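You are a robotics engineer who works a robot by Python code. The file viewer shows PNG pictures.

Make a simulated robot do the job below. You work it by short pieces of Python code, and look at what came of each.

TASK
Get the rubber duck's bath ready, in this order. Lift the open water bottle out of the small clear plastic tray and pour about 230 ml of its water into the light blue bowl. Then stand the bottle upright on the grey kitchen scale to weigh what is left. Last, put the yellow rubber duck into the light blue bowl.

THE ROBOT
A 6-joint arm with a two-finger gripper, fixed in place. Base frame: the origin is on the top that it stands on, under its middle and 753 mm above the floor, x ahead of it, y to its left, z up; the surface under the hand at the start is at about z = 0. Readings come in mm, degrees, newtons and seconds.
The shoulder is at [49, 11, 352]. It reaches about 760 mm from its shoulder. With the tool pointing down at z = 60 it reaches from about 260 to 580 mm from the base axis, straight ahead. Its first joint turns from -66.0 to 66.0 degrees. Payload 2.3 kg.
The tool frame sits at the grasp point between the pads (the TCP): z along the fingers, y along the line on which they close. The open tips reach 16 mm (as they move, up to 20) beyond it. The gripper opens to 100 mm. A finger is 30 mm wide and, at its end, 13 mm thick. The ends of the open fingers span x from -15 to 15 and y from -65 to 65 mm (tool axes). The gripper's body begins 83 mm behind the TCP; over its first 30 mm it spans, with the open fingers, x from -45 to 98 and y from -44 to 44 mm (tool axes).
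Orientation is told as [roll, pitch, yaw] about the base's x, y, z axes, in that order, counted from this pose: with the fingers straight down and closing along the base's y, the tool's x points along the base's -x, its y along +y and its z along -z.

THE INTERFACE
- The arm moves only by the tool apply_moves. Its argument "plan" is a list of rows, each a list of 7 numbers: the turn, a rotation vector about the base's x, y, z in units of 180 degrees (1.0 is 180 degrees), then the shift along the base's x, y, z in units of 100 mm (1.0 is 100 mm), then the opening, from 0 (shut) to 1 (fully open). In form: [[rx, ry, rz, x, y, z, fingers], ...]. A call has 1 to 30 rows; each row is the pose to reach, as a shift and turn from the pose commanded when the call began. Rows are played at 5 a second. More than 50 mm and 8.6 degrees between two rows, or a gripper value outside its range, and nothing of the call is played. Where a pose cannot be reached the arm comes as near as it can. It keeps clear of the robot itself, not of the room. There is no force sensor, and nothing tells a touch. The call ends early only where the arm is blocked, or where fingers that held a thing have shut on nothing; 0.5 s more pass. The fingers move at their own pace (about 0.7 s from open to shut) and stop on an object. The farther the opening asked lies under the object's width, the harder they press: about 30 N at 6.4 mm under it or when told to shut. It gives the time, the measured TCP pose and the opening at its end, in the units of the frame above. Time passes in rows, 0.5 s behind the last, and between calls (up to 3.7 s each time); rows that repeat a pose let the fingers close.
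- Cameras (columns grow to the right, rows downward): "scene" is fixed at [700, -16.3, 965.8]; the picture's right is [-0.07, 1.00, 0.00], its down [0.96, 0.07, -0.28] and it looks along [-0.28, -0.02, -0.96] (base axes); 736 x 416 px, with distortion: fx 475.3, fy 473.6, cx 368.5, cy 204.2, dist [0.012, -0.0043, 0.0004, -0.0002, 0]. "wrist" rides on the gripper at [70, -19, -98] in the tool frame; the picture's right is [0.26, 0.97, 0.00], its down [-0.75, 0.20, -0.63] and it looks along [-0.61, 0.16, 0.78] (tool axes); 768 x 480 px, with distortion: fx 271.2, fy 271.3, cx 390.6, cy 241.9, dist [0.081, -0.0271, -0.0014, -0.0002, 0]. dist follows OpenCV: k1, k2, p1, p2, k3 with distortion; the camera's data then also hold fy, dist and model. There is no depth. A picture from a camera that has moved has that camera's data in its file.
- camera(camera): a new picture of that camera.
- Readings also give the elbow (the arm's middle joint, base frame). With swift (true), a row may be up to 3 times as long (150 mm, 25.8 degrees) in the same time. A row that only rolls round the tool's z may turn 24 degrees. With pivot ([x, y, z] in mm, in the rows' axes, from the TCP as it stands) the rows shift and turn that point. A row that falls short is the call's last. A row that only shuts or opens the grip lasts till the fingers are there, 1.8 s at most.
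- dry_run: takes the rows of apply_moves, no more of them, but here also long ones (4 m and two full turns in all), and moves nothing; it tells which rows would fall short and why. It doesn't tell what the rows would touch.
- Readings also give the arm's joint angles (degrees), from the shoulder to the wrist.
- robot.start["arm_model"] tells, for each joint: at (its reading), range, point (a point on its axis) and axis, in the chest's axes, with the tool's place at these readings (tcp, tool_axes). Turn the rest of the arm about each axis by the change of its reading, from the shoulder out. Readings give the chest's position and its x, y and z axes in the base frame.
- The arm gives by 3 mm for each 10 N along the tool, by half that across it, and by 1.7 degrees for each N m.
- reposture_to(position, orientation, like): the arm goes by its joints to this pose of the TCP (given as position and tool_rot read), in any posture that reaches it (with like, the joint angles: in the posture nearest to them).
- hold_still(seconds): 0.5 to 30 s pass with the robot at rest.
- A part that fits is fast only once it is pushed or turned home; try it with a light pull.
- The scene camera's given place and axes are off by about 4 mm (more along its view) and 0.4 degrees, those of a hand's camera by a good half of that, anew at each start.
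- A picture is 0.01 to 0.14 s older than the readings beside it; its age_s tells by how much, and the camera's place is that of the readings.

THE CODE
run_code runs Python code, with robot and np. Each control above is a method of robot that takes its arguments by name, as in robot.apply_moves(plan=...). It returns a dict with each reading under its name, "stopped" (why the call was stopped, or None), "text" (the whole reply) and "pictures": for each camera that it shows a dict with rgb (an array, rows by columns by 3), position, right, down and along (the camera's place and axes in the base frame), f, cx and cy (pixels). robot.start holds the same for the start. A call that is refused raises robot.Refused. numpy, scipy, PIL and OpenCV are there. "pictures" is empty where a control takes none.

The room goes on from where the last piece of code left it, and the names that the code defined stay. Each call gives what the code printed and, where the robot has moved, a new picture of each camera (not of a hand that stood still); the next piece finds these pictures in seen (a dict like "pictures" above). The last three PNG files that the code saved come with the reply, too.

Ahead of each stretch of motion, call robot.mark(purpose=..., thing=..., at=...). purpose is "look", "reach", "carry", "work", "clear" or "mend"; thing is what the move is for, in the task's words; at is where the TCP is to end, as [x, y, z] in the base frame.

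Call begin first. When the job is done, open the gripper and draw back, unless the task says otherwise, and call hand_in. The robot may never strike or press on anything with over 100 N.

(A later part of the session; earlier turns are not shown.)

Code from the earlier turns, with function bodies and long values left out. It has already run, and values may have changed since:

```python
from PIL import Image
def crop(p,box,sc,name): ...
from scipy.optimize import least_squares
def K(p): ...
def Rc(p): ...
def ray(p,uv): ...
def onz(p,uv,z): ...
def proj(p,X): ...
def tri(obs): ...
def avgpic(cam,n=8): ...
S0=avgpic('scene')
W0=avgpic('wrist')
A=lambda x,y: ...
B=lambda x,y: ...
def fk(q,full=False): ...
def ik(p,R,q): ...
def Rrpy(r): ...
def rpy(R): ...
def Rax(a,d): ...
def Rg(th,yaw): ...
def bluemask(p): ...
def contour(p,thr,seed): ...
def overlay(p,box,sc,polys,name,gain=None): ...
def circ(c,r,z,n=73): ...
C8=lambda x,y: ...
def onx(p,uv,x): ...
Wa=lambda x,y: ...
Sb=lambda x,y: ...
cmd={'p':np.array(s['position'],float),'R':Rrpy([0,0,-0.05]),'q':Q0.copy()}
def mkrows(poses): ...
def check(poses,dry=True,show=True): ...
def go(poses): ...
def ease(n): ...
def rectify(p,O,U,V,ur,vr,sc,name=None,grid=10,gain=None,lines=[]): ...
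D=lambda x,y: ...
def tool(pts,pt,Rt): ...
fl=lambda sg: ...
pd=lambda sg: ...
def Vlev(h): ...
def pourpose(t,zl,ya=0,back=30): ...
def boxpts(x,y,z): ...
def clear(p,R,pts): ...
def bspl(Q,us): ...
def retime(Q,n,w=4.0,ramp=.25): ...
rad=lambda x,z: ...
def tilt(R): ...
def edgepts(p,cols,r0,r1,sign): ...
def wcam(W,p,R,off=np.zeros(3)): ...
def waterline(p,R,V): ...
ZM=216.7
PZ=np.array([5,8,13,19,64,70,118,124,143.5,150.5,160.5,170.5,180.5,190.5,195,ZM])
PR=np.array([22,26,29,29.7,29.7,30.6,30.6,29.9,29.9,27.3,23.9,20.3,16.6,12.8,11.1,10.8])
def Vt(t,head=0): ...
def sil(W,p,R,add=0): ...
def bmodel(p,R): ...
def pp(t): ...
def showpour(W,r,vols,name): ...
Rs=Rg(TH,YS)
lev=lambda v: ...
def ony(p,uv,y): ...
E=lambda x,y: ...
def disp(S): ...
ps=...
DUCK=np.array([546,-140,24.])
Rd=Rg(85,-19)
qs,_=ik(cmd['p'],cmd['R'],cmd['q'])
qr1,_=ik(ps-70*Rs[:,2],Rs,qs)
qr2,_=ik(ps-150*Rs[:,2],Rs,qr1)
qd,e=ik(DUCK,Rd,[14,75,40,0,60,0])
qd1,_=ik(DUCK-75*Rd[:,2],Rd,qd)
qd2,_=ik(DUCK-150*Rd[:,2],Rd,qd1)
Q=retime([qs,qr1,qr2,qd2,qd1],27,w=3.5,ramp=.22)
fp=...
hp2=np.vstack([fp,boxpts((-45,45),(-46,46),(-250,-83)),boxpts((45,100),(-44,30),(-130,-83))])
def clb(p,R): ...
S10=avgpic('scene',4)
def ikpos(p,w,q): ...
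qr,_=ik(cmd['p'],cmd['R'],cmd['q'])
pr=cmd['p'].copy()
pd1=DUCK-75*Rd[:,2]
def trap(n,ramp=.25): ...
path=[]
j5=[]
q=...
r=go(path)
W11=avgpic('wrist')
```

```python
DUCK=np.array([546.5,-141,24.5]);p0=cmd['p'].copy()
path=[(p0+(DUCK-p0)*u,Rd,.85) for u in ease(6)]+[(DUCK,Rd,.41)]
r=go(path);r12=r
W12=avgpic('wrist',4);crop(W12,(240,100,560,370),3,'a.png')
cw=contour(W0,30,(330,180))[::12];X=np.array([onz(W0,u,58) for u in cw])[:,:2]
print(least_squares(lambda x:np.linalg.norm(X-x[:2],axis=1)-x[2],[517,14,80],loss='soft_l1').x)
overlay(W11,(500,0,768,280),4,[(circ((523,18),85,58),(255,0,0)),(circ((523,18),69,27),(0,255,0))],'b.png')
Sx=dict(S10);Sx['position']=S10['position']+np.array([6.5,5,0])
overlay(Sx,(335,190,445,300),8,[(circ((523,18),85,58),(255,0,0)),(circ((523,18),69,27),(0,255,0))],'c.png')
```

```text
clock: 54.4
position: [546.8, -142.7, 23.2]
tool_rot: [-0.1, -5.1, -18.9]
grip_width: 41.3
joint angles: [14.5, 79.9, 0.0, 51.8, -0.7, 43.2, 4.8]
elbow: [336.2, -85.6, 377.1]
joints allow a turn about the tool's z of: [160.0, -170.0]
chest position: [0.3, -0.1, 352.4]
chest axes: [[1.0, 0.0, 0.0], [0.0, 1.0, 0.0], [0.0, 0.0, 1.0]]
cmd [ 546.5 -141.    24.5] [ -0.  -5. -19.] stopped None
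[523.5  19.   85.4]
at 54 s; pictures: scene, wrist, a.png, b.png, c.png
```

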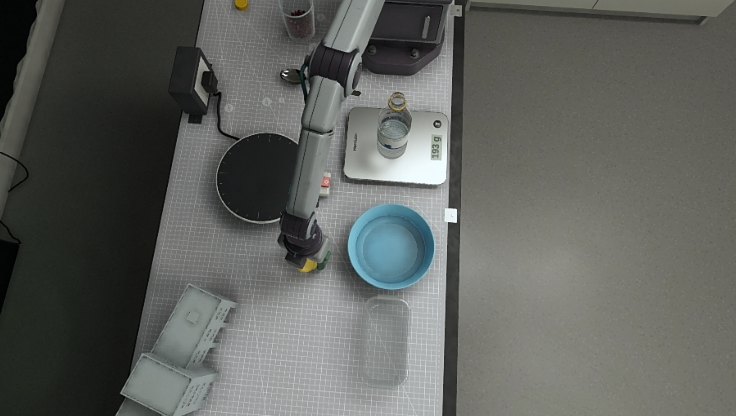

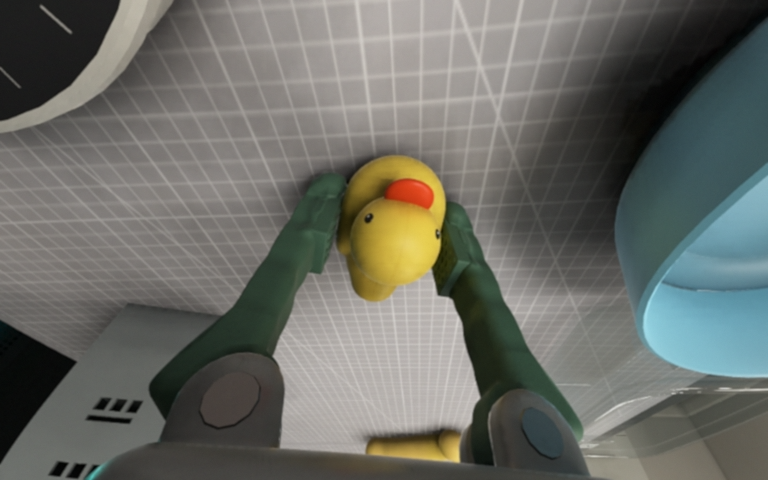

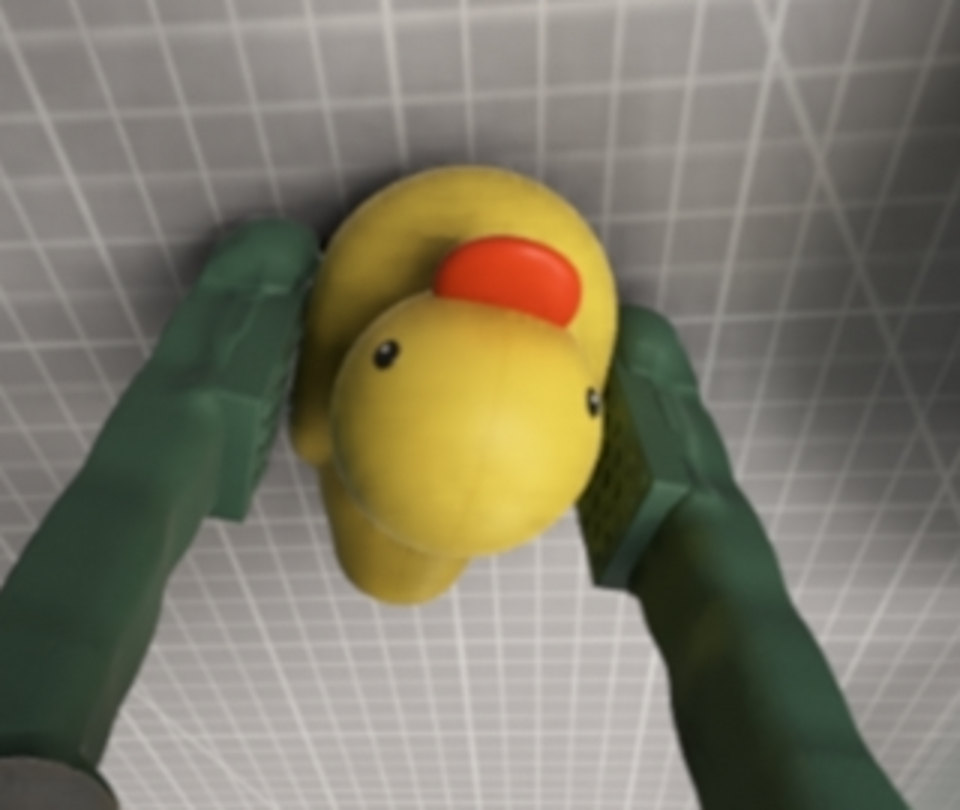

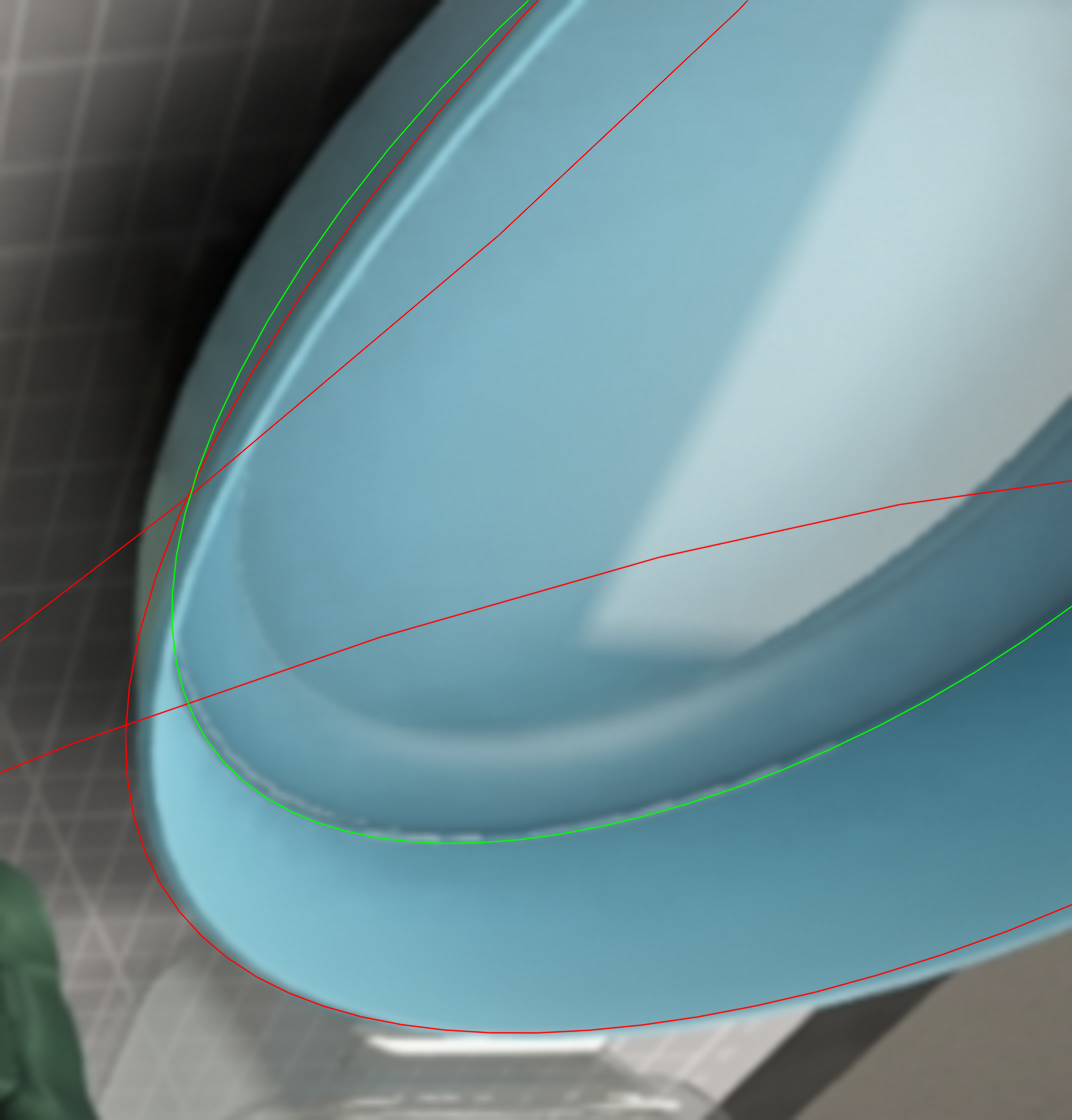

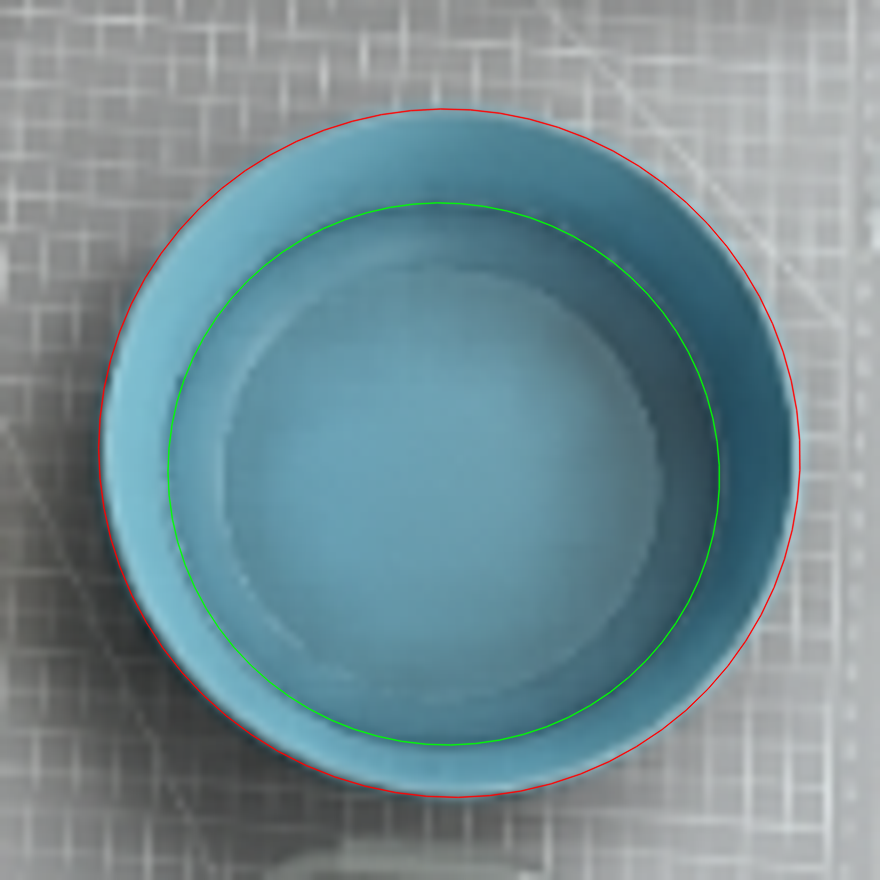

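```python
G=.31
r=go([(DUCK,Rd,G)])
PB=np.array([522,19,36.])
def cart(Q,n,ramp=.3):
    us=np.linspace(0,1,400);P=bspl(Q,us);d=np.r_[0,np.cumsum(np.linalg.norm(np.diff(P,axis=0),axis=1))];w=trap(n,ramp)
    return bspl(Q,np.interp(w*d[-1],d,us)),w
P,w=cart([DUCK,DUCK+[-3,0,50],DUCK+[-6,10,92],PB+[0,-10,82],PB+[0,0,40],PB],20,.35)
ss=lambda x:(lambda t:t*t*(3-2*t))(np.clip(x,0,1))
path=[(p,Rg(85,-19+19*ss((u-.15)/.7)),G) for p,u in zip(P,w)]
dp=boxpts((-40,35),(-38,38),(0,25))
print([(np.round(p).tolist(),clear(p,R,dp)[0]) for p,R,g in path]);print(min(clb(p,R)[0] for p,R,g in path))
if r['grip_width']>35:
    check(path,show=False)
    robot.mark(purpose='carry',thing='yellow rubber duck into the light blue bowl',at=[float(x) for x in PB])
    r=go(path)
```

```text
clock: 55.0
position: [546.7, -142.7, 23.1]
tool_rot: [-0.1, -5.1, -18.9]
grip_width: 31.1
joint angles: [14.5, 80.0, 0.0, 51.8, -0.7, 43.1, 4.8]
elbow: [336.2, -85.6, 377.1]
joints allow a turn about the tool's z of: [160.0, -170.0]
chest position: [0.3, -0.1, 352.4]
chest axes: [[1.0, 0.0, 0.0], [0.0, 1.0, 0.0], [0.0, 0.0, 1.0]]
cmd [ 546.5 -141.    24.5] [ -0.  -5. -19.] stopped None
[([546.0, -141.0, 27.0], 28), ([546.0, -141.0, 33.0], 28), ([545.0, -141.0, 43.0], 28), ([545.0, -140.0, 56.0], 27), ([543.0, -138.0, 72.0], 25), ([542.0, -132.0, 88.0], 19), ([540.0, -119.0, 101.0], 11), ([537.0, -103.0, 109.0], 15), ([535.0, -84.0, 113.0], 19), ([532.0, -66.0, 115.0], 21), ([530.0, -48.0, 114.0], 20), ([527.0, -29.0, 112.0], 18), ([525.0, -11.0, 107.0], 13), ([523.0, 4.0, 97.0], 3), ([522.0, 13.0, 82.0], 0), ([522.0, 17.0, 67.0], 0), ([522.0, 19.0, 54.0], 0), ([522.0, 19.0, 44.0], 0), ([522.0, 19.0, 38.0], 0), ([522.0, 19.0, 36.0], 0)]
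84
at 55 s; pictures: scene, wrist
```

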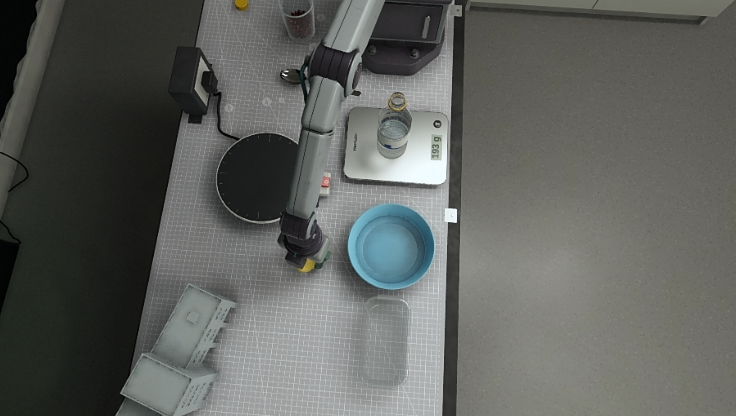

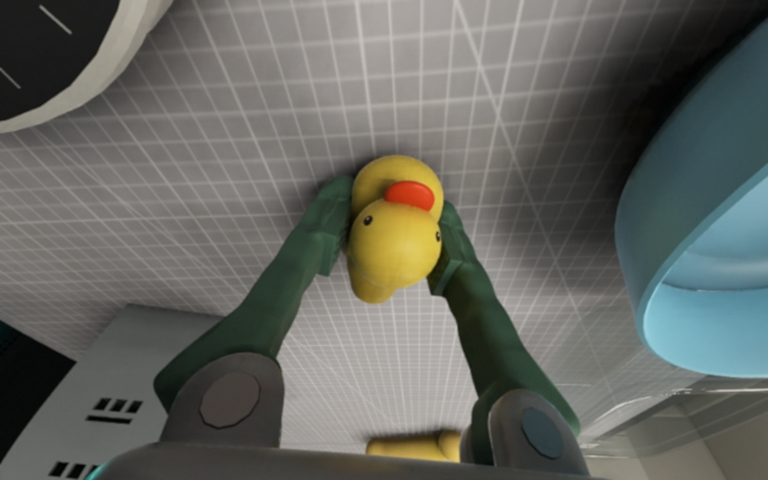

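```python
check(path,show=False)
robot.mark(purpose='carry',thing='yellow rubber duck into the light blue bowl',at=[float(x) for x in PB])
r=go(path)
```

```text
every row is in reach
clock: 59.3
position: [521.5, 19.3, 36.4]
tool_rot: [0.0, -5.1, 0.1]
grip_width: 30.5
joint angles: [-2.2, 70.1, 0.0, 73.5, -0.4, 31.3, 2.5]
elbow: [337.5, 14.6, 429.5]
joints allow a turn about the tool's z of: [170.0, -170.0]
chest position: [0.3, -0.1, 352.4]
chest axes: [[1.0, 0.0, 0.0], [0.0, 1.0, 0.0], [0.0, 0.0, 1.0]]
cmd [522.  19.  36.] [ 0. -5.  0.] stopped None
at 59 s; pictures: scene, wrist
```

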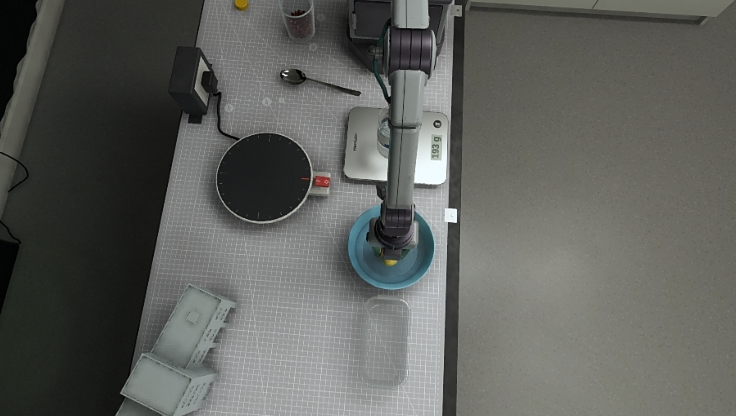

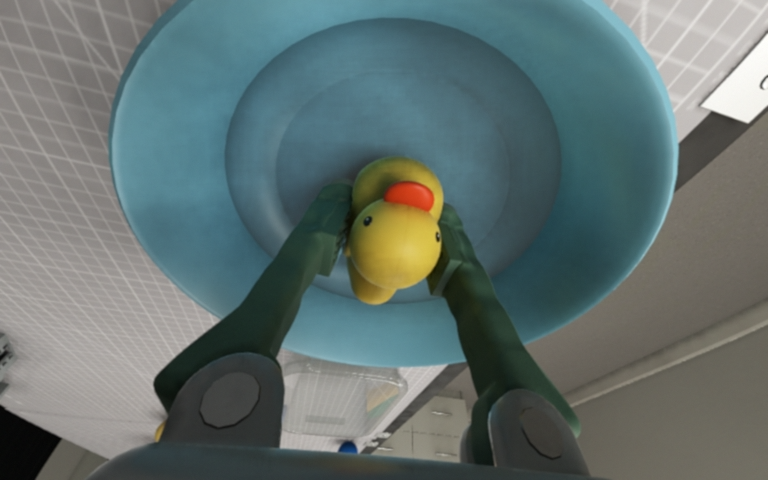

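```python
Re=cmd['R'];PE=np.array([505,90,215.])
P,w=cart([PB,PB+[-5,0,90],PB+[-10,10,150],PE],11,.35)
path=[(PB,Re,.46),(PB,Re,.62)]+[(p,Re,float(np.interp(p[2],[85,160],[.62,1]))) for p in P]
check(path,show=False)
robot.mark(purpose='clear',thing='yellow rubber duck',at=[float(x) for x in PE])
r=go(path)
SE=avgpic('scene');WE=avgpic('wrist')
Image.fromarray(np.hstack([S0['rgb'][:,110:470],SE['rgb'][:,110:470]])).resize((1440,832),Image.BICUBIC).save('a.png')
crop(WE,(100,0,460,260),3,'b.png')
```

```text
every row is in reach
clock: 62.7
position: [505.8, 89.2, 217.3]
tool_rot: [-0.2, -5.2, 0.0]
grip_width: 99.9
joint angles: [-10.5, 44.8, 0.0, 79.2, -1.4, 50.9, 11.3]
elbow: [273.8, 49.3, 545.0]
joints allow a turn about the tool's z of: [160.0, -180.0]
chest position: [0.3, -0.1, 352.4]
chest axes: [[1.0, 0.0, 0.0], [0.0, 1.0, 0.0], [0.0, 0.0, 1.0]]
cmd [505.  90. 215.] [ 0. -5.  0.] stopped None
at 63 s; pictures: scene, wrist, a.png, b.png
```

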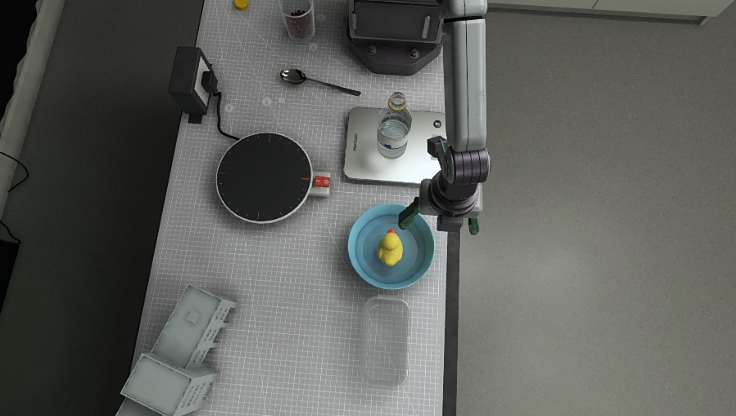

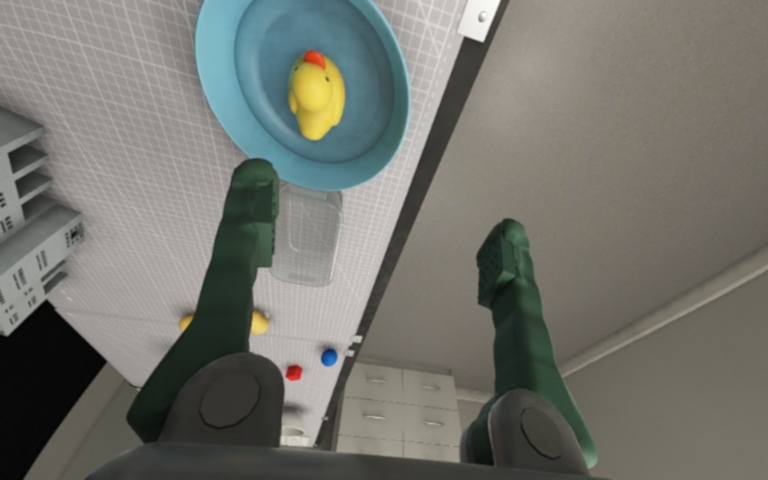

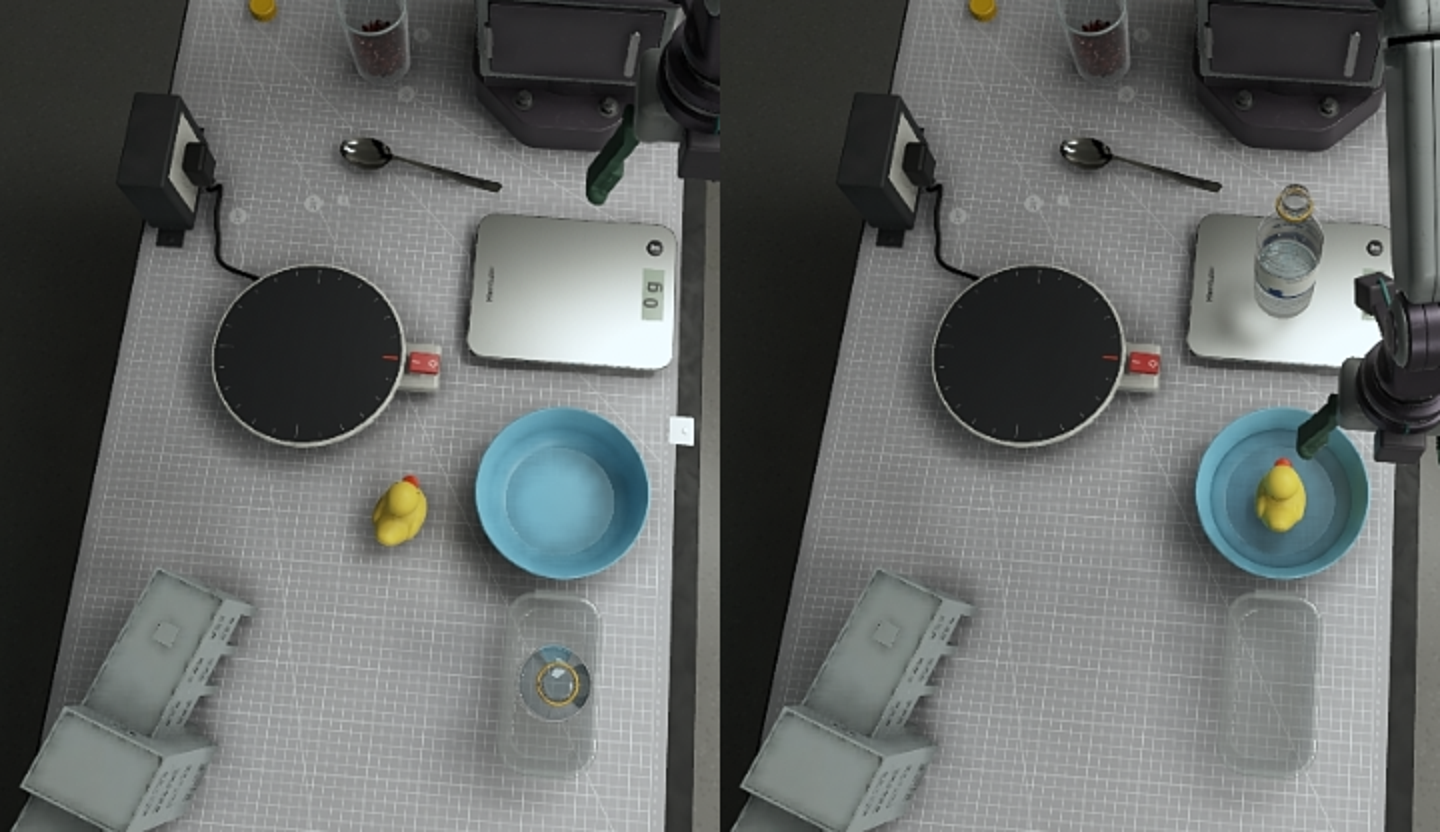

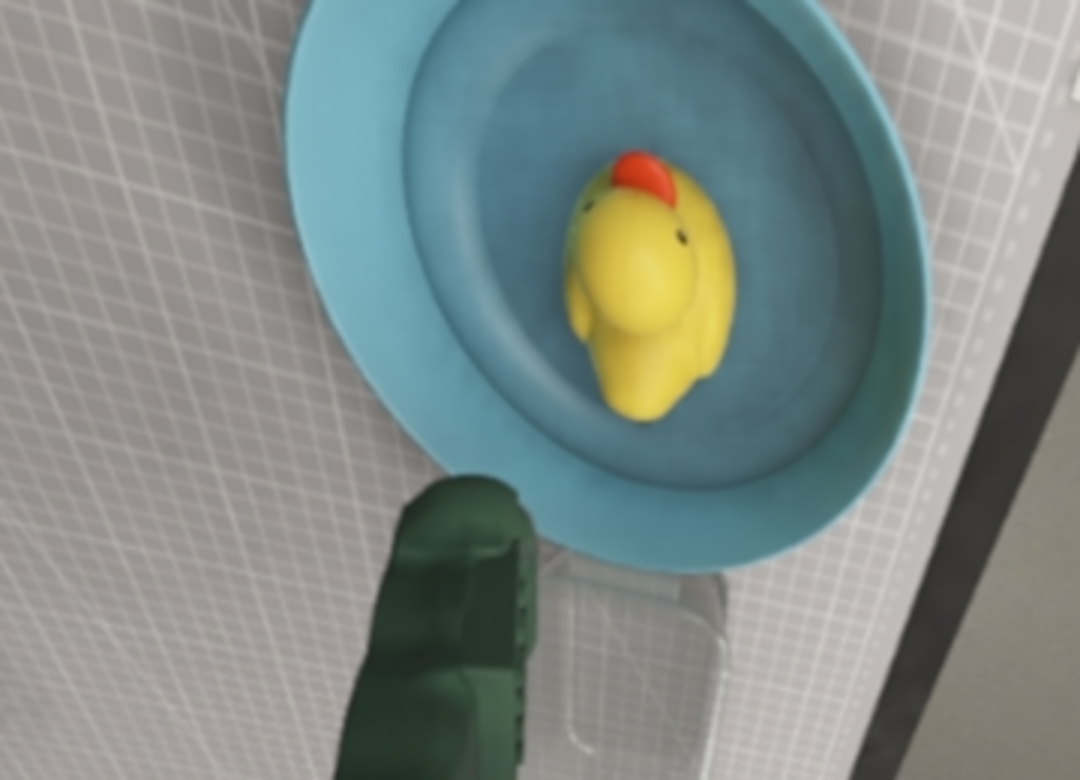

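Request:
hand_in()

```text
Handed in.
```

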